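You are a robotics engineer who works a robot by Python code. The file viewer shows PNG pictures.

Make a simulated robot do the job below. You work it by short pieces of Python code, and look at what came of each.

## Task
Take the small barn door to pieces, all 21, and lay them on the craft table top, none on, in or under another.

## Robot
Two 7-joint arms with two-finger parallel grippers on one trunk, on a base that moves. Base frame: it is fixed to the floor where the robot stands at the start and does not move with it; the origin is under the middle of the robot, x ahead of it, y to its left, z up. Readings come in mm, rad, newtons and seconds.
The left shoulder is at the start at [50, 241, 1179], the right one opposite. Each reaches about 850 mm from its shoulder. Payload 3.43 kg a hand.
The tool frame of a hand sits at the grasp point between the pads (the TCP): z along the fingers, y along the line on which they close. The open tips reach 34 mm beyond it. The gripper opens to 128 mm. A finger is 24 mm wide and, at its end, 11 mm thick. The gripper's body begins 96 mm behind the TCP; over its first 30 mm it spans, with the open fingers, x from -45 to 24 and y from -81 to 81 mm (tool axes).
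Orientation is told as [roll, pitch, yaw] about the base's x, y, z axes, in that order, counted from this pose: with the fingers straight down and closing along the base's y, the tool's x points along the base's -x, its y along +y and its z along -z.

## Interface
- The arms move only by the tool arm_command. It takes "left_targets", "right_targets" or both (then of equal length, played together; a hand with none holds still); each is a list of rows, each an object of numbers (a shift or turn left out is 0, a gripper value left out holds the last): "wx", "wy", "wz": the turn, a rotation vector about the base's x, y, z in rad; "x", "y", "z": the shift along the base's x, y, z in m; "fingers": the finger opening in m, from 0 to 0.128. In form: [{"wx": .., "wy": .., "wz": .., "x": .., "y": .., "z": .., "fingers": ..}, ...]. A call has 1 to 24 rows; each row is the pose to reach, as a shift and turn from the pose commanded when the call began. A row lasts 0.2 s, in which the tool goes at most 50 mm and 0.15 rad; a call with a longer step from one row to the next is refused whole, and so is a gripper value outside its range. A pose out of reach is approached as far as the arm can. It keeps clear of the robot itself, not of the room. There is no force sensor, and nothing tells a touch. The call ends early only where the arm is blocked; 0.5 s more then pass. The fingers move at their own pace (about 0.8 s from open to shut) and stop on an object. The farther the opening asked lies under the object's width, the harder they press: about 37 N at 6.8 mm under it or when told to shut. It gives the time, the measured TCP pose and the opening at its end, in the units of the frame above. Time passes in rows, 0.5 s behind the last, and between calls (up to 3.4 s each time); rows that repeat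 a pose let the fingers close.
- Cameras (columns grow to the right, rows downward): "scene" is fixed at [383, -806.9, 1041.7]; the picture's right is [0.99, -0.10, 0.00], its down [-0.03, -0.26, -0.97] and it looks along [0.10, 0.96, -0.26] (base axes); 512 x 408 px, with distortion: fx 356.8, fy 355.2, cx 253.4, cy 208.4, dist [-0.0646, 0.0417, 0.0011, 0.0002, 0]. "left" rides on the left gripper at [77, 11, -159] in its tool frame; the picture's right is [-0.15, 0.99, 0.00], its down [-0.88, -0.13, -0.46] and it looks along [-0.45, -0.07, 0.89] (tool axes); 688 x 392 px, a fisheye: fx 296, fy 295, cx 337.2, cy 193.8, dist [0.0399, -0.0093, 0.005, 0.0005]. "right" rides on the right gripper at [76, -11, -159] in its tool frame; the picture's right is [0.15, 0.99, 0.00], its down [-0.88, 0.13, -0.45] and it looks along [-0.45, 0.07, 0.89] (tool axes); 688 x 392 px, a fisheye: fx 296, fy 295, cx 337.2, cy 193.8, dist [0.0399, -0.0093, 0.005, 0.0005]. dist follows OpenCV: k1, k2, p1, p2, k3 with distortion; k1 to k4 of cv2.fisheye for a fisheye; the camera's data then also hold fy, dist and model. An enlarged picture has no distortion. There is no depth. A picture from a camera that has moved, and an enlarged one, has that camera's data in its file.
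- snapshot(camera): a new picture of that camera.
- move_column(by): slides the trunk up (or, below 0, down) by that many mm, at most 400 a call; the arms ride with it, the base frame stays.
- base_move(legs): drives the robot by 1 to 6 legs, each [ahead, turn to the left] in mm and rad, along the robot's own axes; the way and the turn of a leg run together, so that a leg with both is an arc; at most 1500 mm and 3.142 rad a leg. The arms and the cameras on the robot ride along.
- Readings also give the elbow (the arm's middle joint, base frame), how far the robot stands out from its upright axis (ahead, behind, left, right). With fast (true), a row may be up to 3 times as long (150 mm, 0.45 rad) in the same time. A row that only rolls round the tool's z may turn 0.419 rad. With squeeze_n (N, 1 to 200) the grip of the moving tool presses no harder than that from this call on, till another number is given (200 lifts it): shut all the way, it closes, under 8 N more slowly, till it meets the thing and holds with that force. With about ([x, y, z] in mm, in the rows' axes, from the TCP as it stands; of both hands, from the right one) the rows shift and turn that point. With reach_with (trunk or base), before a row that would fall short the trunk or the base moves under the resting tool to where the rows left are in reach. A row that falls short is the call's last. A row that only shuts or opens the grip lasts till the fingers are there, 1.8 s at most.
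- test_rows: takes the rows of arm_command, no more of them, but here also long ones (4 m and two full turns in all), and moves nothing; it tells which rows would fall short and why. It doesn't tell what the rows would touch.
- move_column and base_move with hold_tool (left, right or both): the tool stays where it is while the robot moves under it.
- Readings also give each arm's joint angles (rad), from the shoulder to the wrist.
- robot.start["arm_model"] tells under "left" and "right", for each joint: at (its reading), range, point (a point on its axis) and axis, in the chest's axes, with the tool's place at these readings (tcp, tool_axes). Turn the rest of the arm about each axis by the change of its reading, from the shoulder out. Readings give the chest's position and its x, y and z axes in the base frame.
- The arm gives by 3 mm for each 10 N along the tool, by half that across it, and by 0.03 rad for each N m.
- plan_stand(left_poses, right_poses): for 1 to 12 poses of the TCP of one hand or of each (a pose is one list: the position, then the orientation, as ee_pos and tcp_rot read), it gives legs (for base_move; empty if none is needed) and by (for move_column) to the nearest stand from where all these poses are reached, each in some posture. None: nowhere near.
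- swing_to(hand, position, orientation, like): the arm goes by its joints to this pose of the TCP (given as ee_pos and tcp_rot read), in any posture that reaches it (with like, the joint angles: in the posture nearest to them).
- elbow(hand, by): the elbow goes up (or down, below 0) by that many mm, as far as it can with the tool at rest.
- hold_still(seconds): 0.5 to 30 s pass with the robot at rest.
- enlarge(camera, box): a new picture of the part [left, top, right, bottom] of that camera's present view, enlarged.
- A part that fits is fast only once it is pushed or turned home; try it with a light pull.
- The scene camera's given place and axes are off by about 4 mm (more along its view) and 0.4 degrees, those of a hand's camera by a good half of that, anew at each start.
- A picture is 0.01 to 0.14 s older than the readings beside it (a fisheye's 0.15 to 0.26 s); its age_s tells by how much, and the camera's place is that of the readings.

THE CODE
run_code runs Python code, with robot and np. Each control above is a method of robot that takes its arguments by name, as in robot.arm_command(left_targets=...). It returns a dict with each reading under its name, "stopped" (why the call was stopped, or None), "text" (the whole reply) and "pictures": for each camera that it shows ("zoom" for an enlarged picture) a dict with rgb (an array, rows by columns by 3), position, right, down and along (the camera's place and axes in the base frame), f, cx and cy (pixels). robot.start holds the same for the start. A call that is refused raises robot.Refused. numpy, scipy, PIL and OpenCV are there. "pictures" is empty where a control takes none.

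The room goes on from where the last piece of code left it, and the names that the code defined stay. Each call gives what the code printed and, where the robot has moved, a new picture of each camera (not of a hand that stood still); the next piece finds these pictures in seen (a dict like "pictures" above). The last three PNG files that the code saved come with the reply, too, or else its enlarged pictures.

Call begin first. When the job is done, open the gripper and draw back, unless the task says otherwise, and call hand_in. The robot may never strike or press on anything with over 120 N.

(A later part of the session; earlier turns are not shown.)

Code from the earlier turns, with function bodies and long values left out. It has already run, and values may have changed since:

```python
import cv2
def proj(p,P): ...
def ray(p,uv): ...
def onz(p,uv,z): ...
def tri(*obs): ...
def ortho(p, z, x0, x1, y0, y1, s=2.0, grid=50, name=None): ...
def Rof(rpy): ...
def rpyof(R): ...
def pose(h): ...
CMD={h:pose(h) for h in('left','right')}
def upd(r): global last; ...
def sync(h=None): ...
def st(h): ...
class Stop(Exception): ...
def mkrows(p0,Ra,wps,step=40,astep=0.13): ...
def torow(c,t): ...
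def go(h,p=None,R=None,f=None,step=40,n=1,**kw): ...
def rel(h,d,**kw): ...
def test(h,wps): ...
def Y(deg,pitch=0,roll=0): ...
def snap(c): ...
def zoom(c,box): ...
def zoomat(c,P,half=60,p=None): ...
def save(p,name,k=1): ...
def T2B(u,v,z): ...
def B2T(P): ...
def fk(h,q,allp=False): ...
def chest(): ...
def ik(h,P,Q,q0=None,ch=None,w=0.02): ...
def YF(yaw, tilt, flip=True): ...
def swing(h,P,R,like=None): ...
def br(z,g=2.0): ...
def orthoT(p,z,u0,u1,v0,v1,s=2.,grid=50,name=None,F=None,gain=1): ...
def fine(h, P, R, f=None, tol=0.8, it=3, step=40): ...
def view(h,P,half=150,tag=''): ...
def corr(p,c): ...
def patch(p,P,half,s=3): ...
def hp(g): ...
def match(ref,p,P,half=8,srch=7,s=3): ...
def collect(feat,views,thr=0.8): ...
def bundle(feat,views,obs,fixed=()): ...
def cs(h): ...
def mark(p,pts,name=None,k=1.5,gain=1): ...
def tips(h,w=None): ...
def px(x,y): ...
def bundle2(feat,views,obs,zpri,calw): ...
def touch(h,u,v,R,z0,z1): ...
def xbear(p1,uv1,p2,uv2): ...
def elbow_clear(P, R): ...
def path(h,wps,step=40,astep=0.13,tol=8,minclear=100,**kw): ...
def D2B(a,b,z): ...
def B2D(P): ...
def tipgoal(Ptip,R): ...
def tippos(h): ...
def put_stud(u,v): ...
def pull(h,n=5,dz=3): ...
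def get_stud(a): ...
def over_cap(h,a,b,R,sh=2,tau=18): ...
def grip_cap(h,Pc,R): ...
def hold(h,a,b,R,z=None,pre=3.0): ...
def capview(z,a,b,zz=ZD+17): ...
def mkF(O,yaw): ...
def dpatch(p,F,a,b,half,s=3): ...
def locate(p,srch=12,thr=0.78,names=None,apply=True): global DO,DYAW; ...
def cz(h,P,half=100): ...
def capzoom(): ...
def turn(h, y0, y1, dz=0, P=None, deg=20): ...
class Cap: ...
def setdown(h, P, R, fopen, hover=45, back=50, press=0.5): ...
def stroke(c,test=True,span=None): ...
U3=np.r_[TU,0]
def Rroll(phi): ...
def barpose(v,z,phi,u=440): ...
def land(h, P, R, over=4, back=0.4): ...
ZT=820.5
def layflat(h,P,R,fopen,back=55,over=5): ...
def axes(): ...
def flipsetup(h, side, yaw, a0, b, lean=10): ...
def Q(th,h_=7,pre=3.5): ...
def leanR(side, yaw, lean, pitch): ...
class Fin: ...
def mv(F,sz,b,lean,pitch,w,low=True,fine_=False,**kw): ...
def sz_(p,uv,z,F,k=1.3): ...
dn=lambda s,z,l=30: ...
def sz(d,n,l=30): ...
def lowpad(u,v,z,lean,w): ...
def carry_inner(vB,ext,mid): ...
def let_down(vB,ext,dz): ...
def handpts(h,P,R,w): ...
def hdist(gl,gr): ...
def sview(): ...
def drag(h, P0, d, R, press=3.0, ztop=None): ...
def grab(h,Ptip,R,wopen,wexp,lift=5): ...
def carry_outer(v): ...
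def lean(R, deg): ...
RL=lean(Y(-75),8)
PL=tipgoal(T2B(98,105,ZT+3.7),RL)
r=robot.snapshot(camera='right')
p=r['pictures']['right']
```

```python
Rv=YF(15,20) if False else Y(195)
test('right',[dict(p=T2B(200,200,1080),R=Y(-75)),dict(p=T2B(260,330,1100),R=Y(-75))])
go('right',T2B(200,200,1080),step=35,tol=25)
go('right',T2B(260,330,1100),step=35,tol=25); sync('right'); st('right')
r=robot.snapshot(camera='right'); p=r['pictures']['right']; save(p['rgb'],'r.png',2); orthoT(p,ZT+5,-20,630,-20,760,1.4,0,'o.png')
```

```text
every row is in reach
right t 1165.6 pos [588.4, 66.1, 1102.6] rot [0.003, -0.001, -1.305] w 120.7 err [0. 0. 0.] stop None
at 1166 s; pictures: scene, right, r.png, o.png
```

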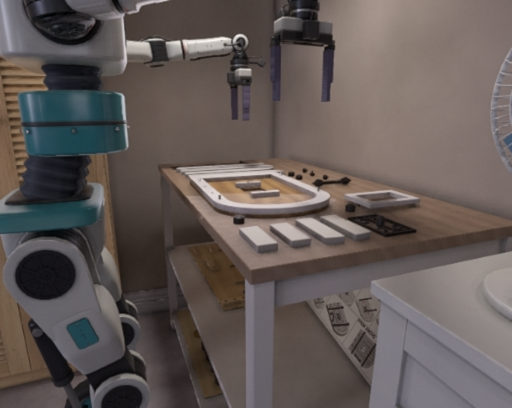

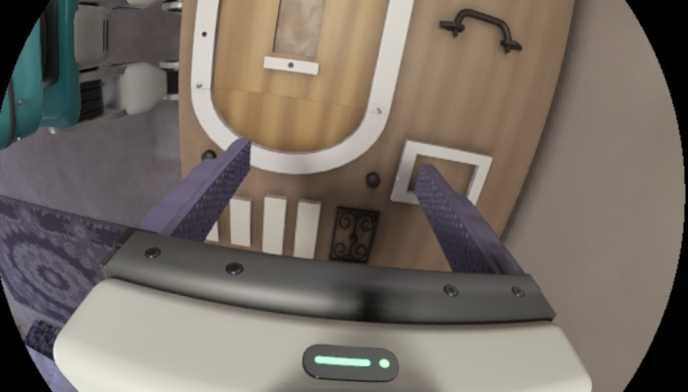

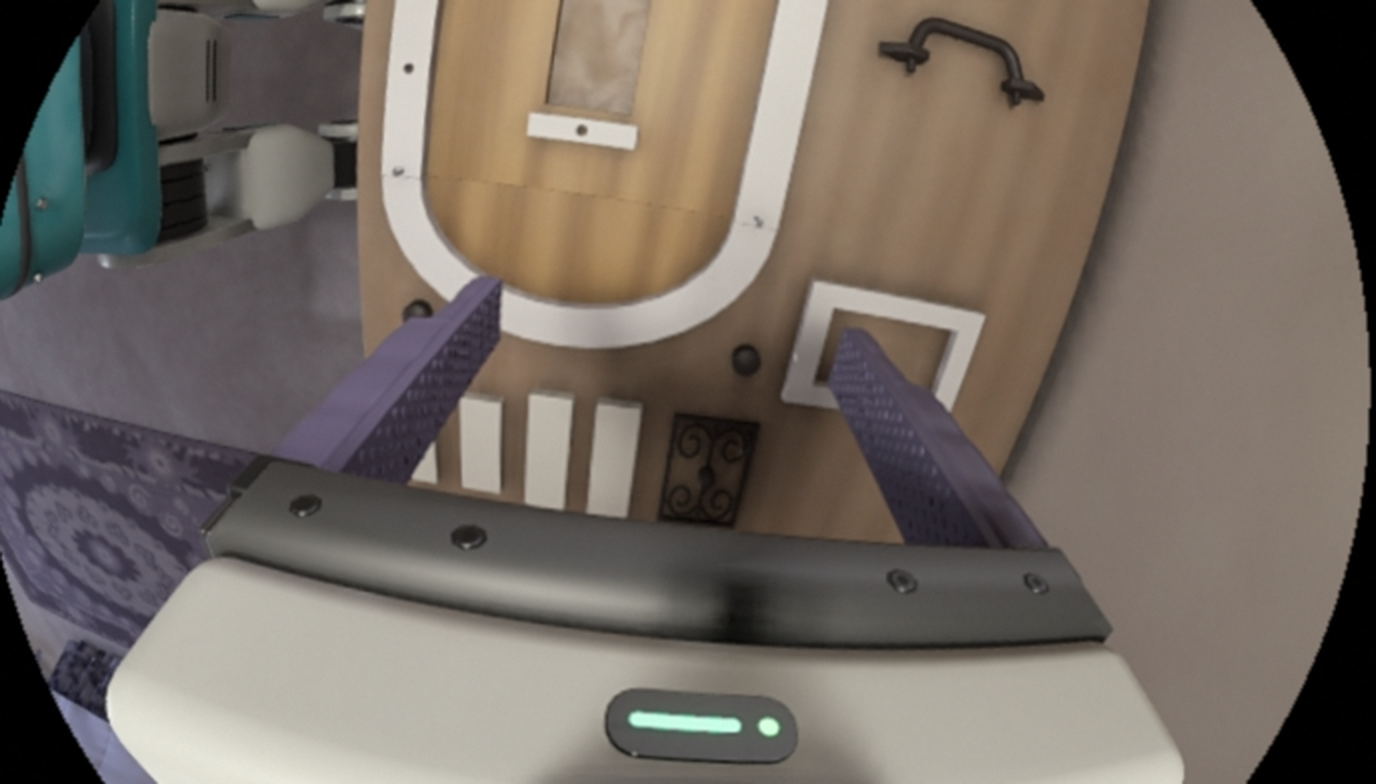

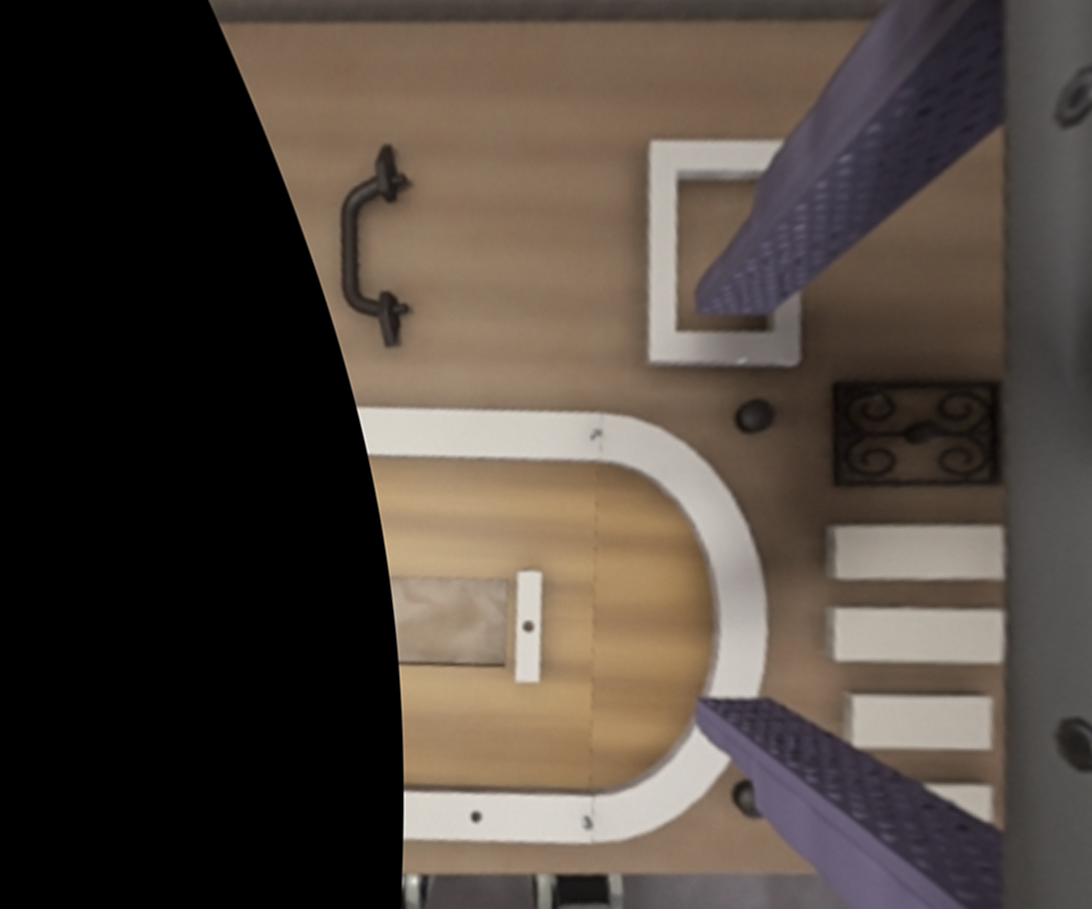

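```python
go('right',T2B(200,170,1080),step=35,tol=25); sync('right')
RL2=YF(15,25); print(np.round(RL2,2), np.round(CMD['left'][1],2))
test('left',[dict(p=T2B(330,740,1080),R=RL2)])
go('left',T2B(330,740,1080),RL2,step=25,tol=25); sync('left'); st('left')
r=robot.snapshot(camera='left'); p=r['pictures']['left']; save(p['rgb'],'l.png',2); orthoT(p,ZT+5,-20,630,300,1170,1.4,0,'o.png')
```

```text
[[ 0.88  0.26  0.41]
 [ 0.23 -0.97  0.11]
 [ 0.42  0.   -0.91]] [[ 0.97  0.26  0.  ]
 [ 0.26 -0.97 -0.  ]
 [ 0.    0.   -1.  ]]
every row is in reach
left t 1168.4 pos [551.0, 482.7, 1077.1] rot [-0.005, 0.432, -2.883] w 119.8 err [0. 0. 0.] stop None
at 1168 s; pictures: scene, right, left, l.png, o.png
```

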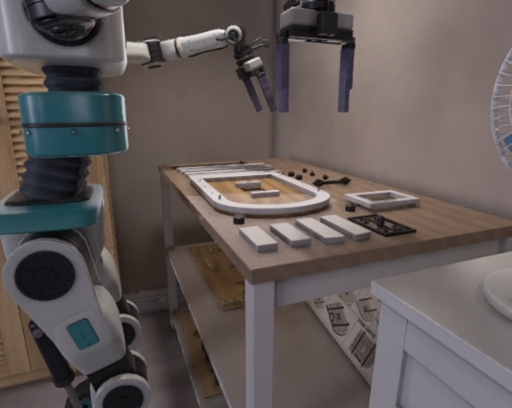

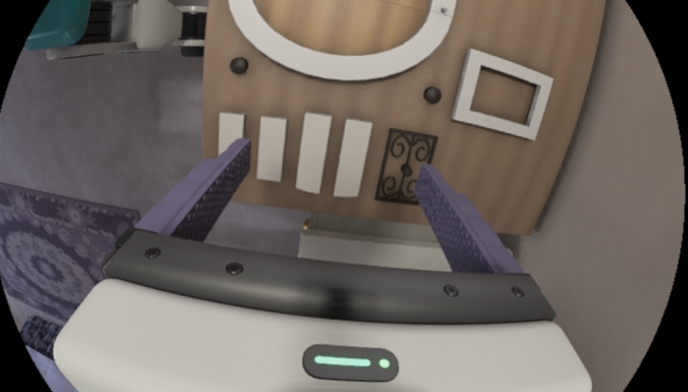

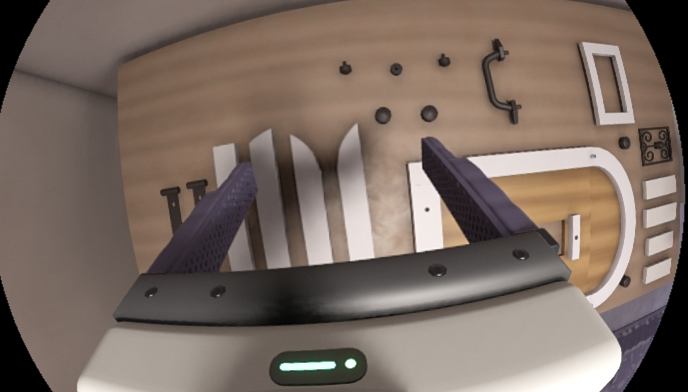

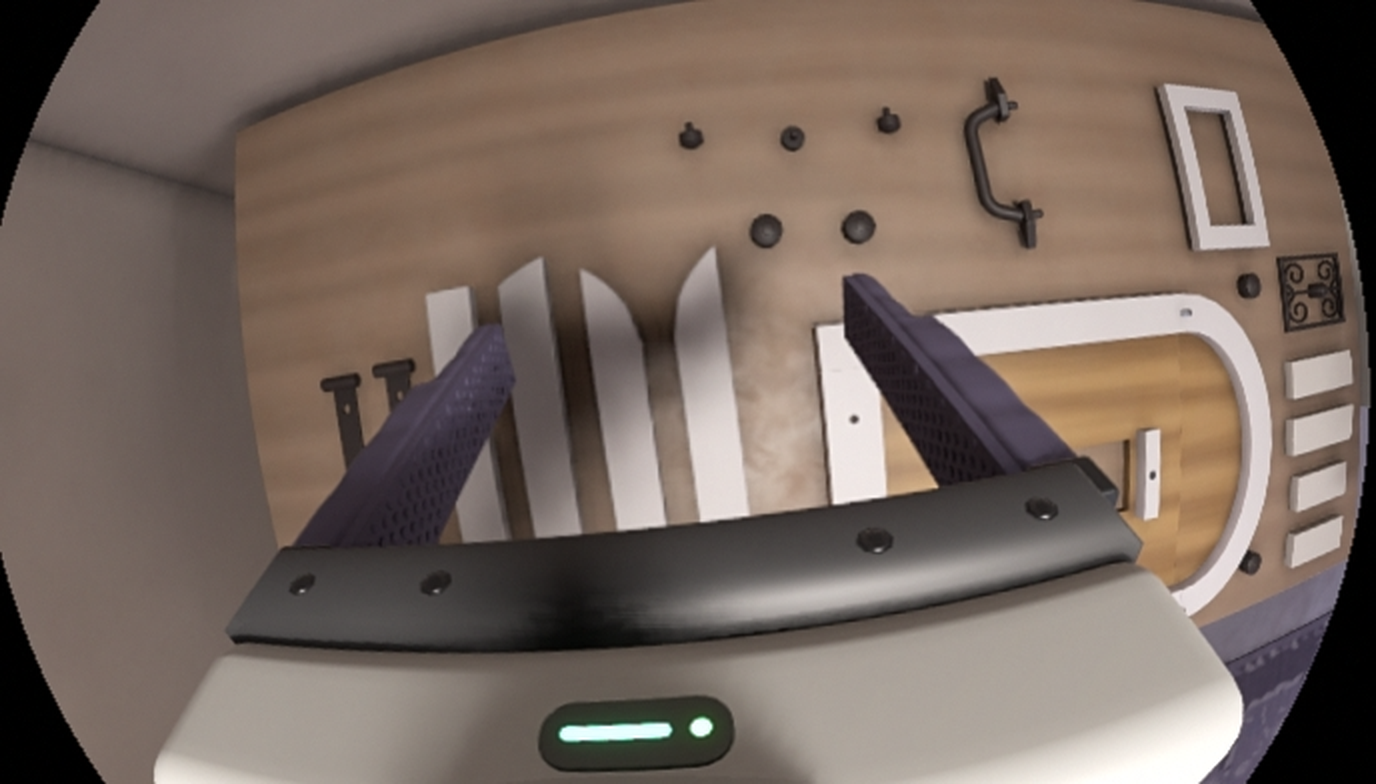

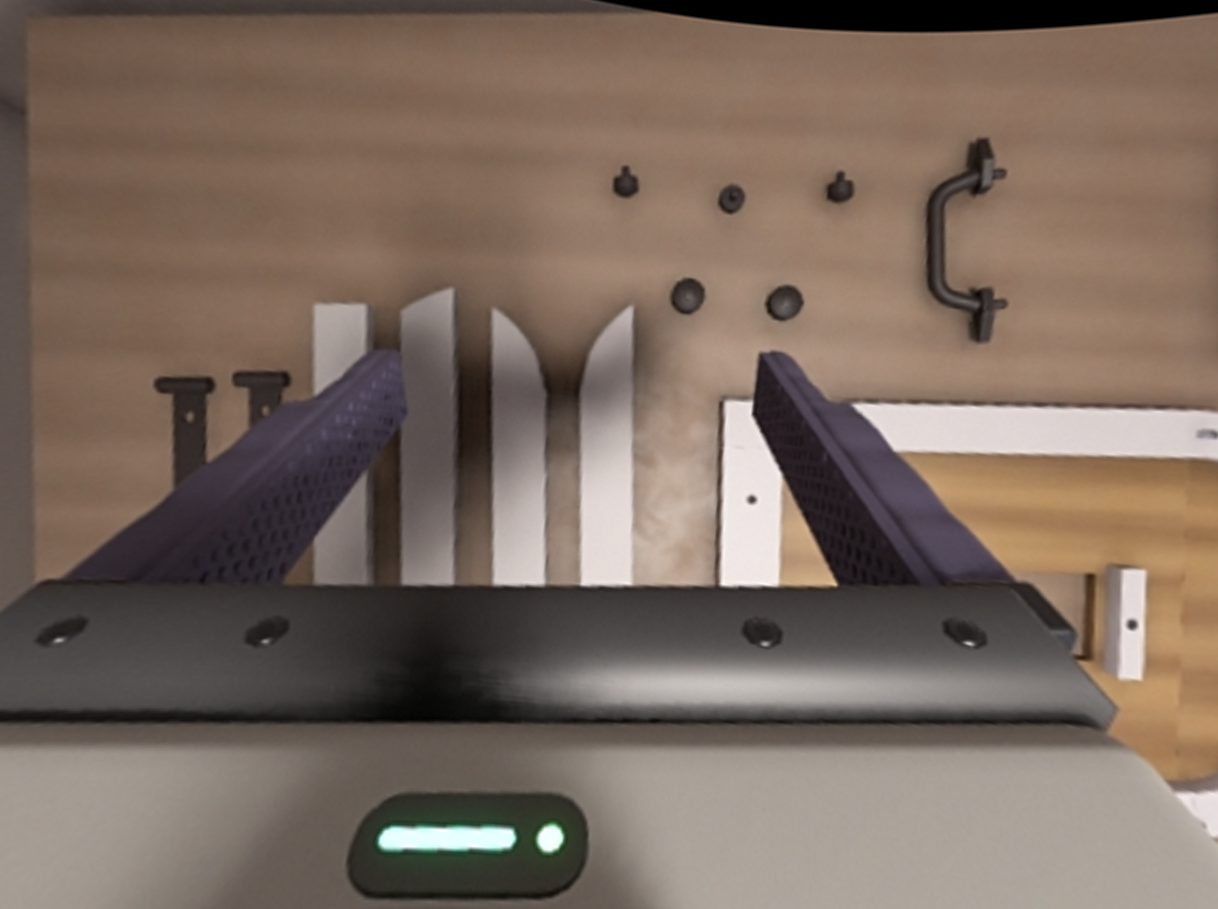

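```python
go('left',T2B(240,740,1100),Y(195),step=25,tol=25); sync('left')
go('right',T2B(160,150,1100),step=25,tol=25); sync('right')
a=robot.snapshot(camera='left')['pictures']['left']['rgb'].astype(float)
upd(robot.hold_still(seconds=5))
b=robot.snapshot(camera='left')['pictures']['left']['rgb'].astype(float)
d=cv2.GaussianBlur(np.abs(a-b).mean(2),(5,5),0); print('max diff',d.max())
st('left'); st('right')
zoom('scene',[150,140,440,270])
```

```text
max diff 27.39192708333334
left t 1175.7 pos [462.7, 457.0, 1102.0] rot [-0.001, -0.001, -2.882] w 119.8 err [ 0.1  1.3 -0.8] stop None
right t 1175.7 pos [541.0, -132.9, 1099.5] rot [0.006, 0.001, -1.305] w 120.7 err [-0.4  0.1  0.1] stop None
at 1176 s; pictures: scene, right, left, 1531_zoom.png
```

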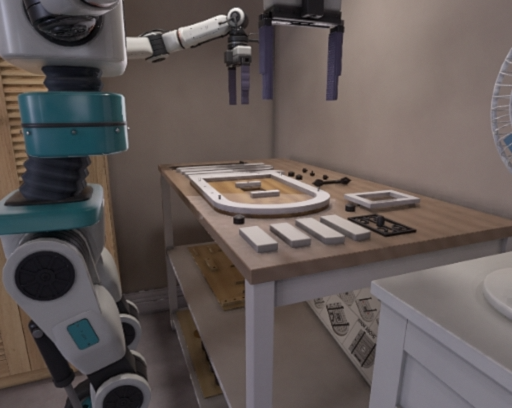

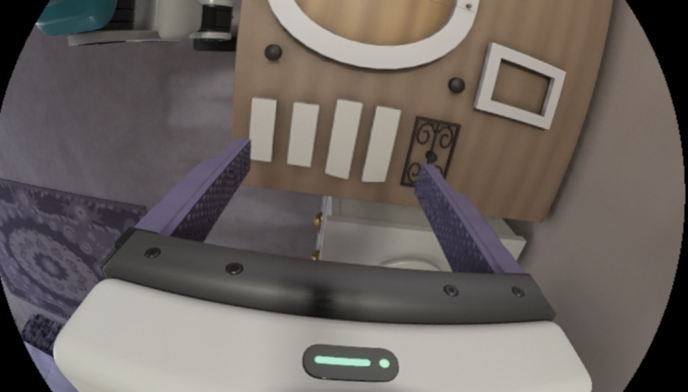

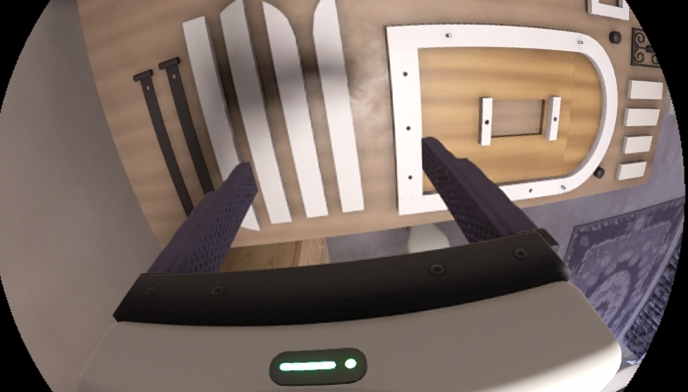

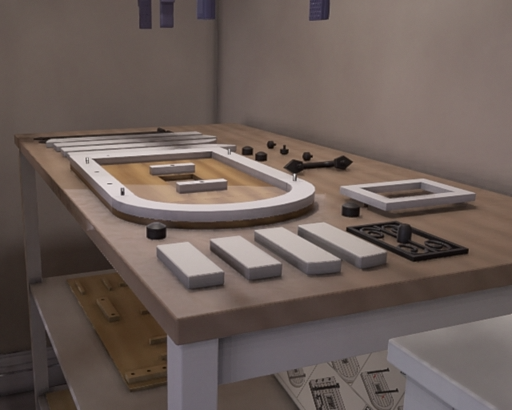

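Request:
hand_in()

```text
Handed in.
```

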